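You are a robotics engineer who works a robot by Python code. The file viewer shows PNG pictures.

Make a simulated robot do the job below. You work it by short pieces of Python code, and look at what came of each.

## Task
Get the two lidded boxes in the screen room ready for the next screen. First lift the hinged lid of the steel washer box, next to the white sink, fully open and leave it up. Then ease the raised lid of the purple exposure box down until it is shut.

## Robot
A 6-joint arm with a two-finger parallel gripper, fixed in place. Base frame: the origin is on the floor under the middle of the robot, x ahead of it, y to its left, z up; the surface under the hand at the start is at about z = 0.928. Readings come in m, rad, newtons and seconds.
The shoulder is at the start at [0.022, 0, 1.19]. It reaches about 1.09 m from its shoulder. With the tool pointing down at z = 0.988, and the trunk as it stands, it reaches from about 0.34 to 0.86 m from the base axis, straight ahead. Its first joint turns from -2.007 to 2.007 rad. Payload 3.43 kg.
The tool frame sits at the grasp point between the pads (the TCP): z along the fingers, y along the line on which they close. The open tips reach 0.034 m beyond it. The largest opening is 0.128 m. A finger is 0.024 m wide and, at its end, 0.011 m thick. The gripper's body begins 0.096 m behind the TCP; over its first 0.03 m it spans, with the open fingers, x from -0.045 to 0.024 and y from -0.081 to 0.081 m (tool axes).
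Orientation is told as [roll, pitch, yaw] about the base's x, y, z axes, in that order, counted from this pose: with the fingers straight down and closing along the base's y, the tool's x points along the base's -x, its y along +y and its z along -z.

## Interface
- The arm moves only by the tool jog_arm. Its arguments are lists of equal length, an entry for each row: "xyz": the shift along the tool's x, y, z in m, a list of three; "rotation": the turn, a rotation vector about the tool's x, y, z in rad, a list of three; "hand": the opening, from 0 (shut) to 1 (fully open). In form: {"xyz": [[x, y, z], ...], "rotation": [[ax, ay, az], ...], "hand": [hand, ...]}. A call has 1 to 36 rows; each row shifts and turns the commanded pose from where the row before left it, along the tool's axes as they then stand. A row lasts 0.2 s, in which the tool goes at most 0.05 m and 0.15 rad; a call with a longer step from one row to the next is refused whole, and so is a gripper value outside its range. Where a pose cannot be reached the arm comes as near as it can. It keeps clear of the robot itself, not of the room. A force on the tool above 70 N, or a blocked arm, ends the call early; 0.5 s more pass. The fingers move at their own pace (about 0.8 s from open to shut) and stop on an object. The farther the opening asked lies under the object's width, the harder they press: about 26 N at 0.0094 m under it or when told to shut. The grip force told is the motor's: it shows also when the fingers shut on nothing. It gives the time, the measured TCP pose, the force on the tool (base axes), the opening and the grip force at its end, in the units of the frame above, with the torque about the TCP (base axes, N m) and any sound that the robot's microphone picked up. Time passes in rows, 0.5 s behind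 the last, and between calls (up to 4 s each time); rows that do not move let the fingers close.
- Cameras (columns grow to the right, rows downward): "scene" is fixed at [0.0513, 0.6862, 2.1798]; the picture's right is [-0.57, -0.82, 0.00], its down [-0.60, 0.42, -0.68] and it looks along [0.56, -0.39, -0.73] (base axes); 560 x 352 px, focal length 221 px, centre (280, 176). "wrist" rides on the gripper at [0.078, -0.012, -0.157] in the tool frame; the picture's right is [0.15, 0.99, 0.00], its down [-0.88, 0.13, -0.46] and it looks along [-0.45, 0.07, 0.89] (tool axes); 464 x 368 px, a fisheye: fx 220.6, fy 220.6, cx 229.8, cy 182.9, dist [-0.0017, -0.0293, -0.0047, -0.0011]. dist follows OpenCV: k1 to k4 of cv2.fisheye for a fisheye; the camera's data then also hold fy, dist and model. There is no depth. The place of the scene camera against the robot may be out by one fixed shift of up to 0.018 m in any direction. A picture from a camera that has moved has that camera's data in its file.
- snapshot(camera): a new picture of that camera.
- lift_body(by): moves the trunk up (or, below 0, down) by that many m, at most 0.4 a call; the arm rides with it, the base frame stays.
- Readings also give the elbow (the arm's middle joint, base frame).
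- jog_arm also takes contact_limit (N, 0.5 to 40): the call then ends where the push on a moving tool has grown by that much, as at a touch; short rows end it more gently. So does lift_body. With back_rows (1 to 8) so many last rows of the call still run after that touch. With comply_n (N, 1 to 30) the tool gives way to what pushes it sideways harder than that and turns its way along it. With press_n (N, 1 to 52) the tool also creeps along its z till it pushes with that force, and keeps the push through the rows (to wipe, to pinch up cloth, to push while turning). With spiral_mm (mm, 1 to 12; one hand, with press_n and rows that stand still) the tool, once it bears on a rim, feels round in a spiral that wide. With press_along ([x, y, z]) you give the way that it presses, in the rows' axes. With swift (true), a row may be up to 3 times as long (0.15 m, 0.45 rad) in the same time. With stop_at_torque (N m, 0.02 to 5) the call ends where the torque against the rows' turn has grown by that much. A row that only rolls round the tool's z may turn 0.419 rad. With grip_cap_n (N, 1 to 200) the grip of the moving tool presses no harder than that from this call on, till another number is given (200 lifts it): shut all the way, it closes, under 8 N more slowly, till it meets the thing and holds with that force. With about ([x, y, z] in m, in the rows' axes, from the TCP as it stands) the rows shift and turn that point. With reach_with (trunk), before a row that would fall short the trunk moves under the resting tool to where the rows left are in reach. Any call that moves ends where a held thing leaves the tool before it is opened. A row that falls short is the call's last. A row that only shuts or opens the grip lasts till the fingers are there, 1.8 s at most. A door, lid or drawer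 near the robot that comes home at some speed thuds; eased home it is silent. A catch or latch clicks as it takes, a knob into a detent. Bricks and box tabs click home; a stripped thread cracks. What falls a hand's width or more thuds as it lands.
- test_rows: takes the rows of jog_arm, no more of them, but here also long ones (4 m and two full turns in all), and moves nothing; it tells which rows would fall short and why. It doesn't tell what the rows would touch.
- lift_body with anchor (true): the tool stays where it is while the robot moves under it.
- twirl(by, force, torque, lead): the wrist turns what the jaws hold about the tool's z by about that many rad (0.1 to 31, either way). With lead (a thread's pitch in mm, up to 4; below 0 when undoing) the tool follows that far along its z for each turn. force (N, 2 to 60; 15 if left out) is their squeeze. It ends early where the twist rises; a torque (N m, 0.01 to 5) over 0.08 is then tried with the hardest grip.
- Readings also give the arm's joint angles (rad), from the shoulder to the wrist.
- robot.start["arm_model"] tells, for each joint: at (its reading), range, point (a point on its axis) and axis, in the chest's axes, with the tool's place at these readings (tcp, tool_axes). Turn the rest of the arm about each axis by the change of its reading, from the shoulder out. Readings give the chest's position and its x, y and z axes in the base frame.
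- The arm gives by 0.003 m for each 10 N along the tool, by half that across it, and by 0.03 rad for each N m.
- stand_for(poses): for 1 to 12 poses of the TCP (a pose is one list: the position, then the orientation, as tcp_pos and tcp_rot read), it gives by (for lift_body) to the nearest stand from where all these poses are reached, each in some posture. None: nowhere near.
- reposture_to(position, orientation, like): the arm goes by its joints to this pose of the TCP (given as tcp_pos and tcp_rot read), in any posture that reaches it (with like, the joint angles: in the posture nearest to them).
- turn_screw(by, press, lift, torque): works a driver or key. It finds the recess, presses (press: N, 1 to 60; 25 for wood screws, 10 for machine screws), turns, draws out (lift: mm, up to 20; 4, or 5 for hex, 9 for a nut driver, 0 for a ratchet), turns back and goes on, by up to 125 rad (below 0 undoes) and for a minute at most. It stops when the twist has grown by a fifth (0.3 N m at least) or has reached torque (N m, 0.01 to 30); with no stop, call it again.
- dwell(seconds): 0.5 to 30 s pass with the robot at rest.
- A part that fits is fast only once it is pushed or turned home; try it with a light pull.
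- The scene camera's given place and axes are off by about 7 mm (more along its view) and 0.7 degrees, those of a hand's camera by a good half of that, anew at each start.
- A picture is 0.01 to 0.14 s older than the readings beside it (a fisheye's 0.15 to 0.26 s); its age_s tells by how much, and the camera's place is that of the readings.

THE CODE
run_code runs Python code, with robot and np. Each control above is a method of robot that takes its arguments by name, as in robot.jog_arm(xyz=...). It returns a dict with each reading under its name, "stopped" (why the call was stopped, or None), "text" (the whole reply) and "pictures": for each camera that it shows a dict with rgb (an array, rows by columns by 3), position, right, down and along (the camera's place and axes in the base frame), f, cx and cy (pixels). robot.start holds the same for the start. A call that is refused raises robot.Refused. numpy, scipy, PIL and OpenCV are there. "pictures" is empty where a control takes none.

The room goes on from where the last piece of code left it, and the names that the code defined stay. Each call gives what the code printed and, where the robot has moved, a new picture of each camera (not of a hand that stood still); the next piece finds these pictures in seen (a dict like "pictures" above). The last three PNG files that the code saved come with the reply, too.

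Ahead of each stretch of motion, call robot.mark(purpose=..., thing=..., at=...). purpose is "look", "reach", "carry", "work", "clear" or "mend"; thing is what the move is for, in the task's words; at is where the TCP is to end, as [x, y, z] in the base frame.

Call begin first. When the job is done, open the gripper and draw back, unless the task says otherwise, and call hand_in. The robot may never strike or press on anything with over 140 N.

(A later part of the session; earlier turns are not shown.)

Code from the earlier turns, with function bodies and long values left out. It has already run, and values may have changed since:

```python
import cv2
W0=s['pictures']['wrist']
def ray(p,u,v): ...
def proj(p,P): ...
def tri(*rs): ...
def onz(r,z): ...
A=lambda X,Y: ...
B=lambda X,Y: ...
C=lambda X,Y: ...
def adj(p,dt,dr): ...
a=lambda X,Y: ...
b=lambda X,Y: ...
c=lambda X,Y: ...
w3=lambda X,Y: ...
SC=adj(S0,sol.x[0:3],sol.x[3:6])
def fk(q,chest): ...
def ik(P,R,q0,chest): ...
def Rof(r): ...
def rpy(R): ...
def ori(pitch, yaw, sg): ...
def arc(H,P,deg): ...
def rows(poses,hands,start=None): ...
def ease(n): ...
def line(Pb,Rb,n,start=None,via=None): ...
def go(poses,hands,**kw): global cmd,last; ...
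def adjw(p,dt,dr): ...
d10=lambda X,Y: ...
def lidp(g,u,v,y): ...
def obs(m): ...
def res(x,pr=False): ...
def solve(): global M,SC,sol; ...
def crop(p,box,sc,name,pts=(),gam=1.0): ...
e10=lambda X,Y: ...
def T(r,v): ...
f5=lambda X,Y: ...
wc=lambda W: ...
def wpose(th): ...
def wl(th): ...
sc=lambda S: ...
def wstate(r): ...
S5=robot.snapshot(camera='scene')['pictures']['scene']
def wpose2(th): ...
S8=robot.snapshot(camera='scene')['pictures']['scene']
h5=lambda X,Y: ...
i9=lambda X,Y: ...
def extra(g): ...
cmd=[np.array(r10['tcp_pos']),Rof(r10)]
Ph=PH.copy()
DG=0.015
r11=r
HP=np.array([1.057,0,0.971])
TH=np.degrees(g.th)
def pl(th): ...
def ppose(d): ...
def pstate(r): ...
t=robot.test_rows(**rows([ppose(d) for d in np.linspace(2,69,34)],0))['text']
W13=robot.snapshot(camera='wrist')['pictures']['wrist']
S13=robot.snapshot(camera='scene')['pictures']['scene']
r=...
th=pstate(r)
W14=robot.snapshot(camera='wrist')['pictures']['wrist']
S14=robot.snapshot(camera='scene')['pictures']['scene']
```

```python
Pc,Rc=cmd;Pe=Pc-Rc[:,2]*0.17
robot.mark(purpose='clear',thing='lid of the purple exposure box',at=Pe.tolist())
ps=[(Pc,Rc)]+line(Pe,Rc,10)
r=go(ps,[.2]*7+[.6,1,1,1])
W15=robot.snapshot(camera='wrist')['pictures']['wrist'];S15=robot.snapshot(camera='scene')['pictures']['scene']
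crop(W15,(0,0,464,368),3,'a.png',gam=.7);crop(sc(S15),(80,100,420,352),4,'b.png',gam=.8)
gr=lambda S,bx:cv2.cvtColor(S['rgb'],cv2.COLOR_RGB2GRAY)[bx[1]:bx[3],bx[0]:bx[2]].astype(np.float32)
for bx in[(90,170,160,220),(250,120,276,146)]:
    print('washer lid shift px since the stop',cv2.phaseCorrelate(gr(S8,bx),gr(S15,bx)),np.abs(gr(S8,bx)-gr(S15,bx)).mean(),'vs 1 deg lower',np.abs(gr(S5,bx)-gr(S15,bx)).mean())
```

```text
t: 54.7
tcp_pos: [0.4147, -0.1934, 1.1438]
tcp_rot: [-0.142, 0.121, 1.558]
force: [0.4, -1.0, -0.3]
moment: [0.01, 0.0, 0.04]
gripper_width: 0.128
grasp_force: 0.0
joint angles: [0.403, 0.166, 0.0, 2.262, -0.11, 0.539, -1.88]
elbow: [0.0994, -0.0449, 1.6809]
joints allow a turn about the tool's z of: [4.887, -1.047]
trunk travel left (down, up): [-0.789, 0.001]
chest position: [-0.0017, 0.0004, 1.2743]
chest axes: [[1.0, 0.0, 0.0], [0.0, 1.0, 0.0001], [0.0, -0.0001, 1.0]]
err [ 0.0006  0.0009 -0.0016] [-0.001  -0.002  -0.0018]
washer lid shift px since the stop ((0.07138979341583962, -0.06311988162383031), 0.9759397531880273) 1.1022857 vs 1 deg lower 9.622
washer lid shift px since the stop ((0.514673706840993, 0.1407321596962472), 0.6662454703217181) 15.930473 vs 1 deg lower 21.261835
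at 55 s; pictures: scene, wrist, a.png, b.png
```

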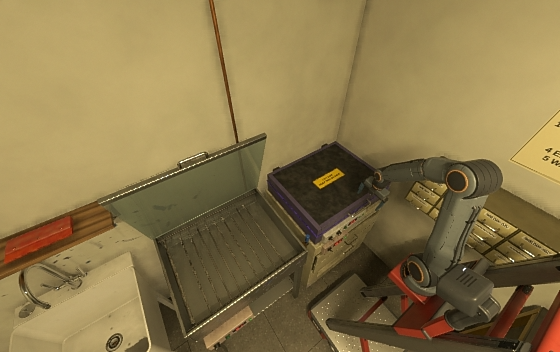

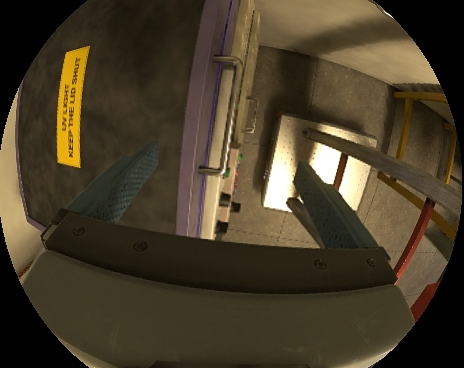

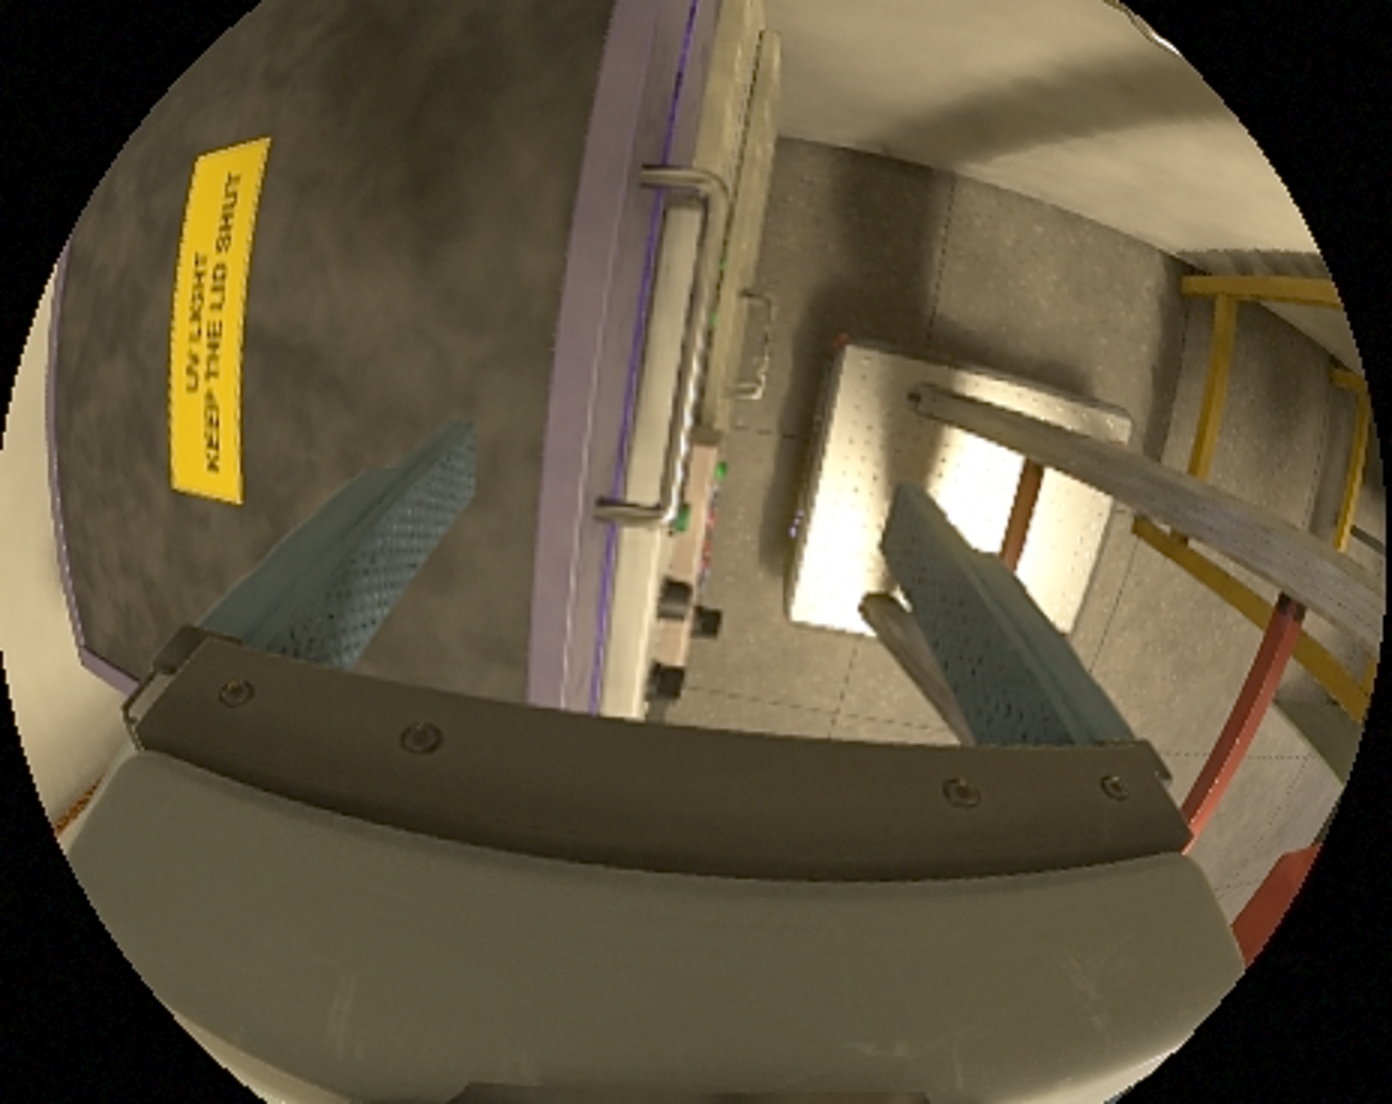

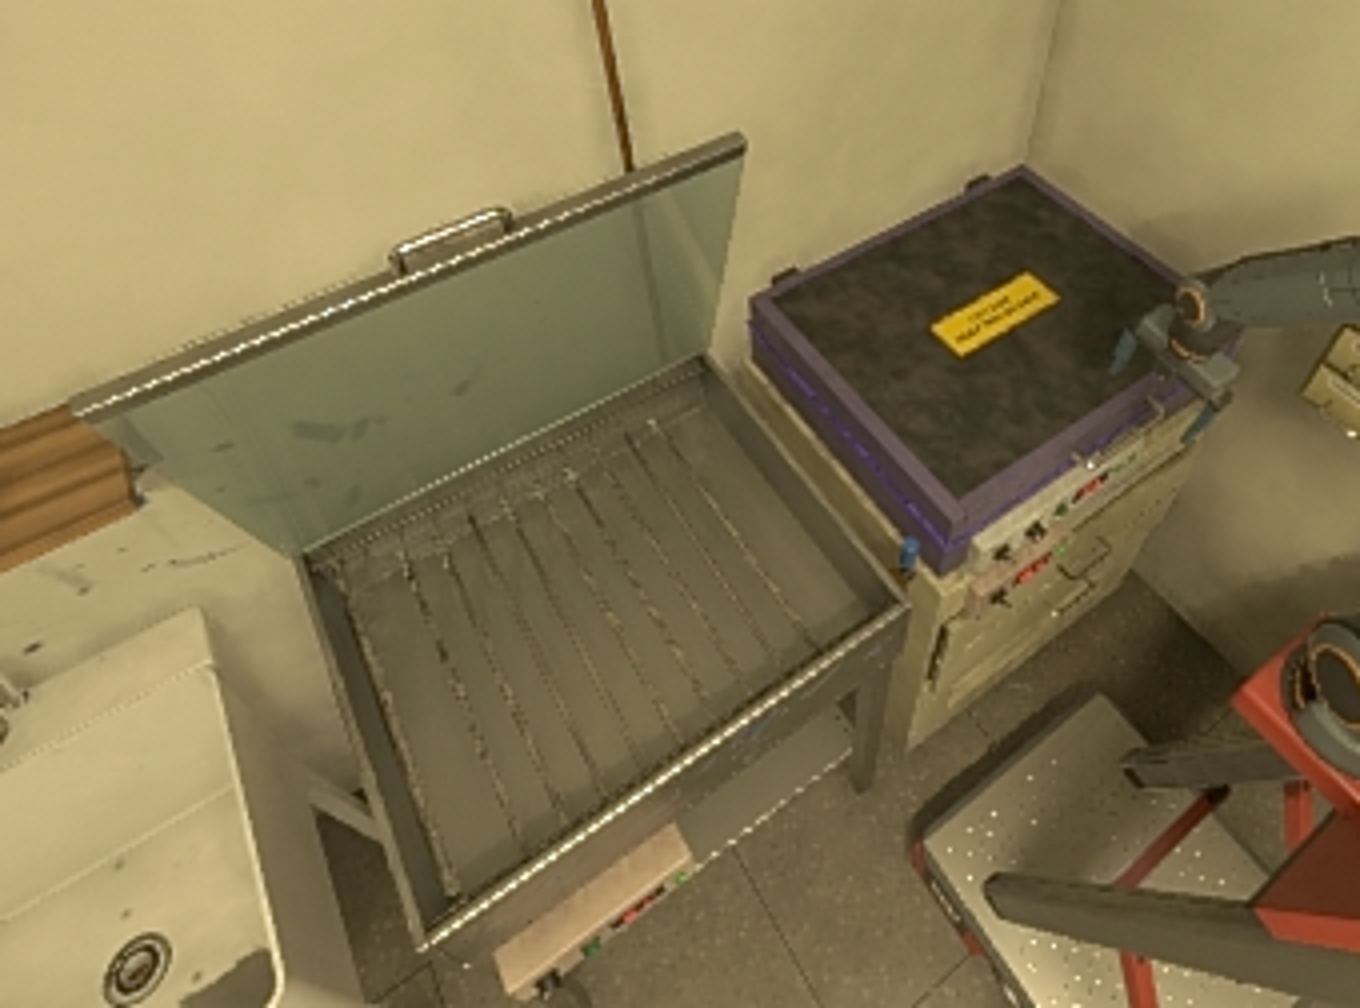

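Request:
hand_in()

```text
Handed in.
```

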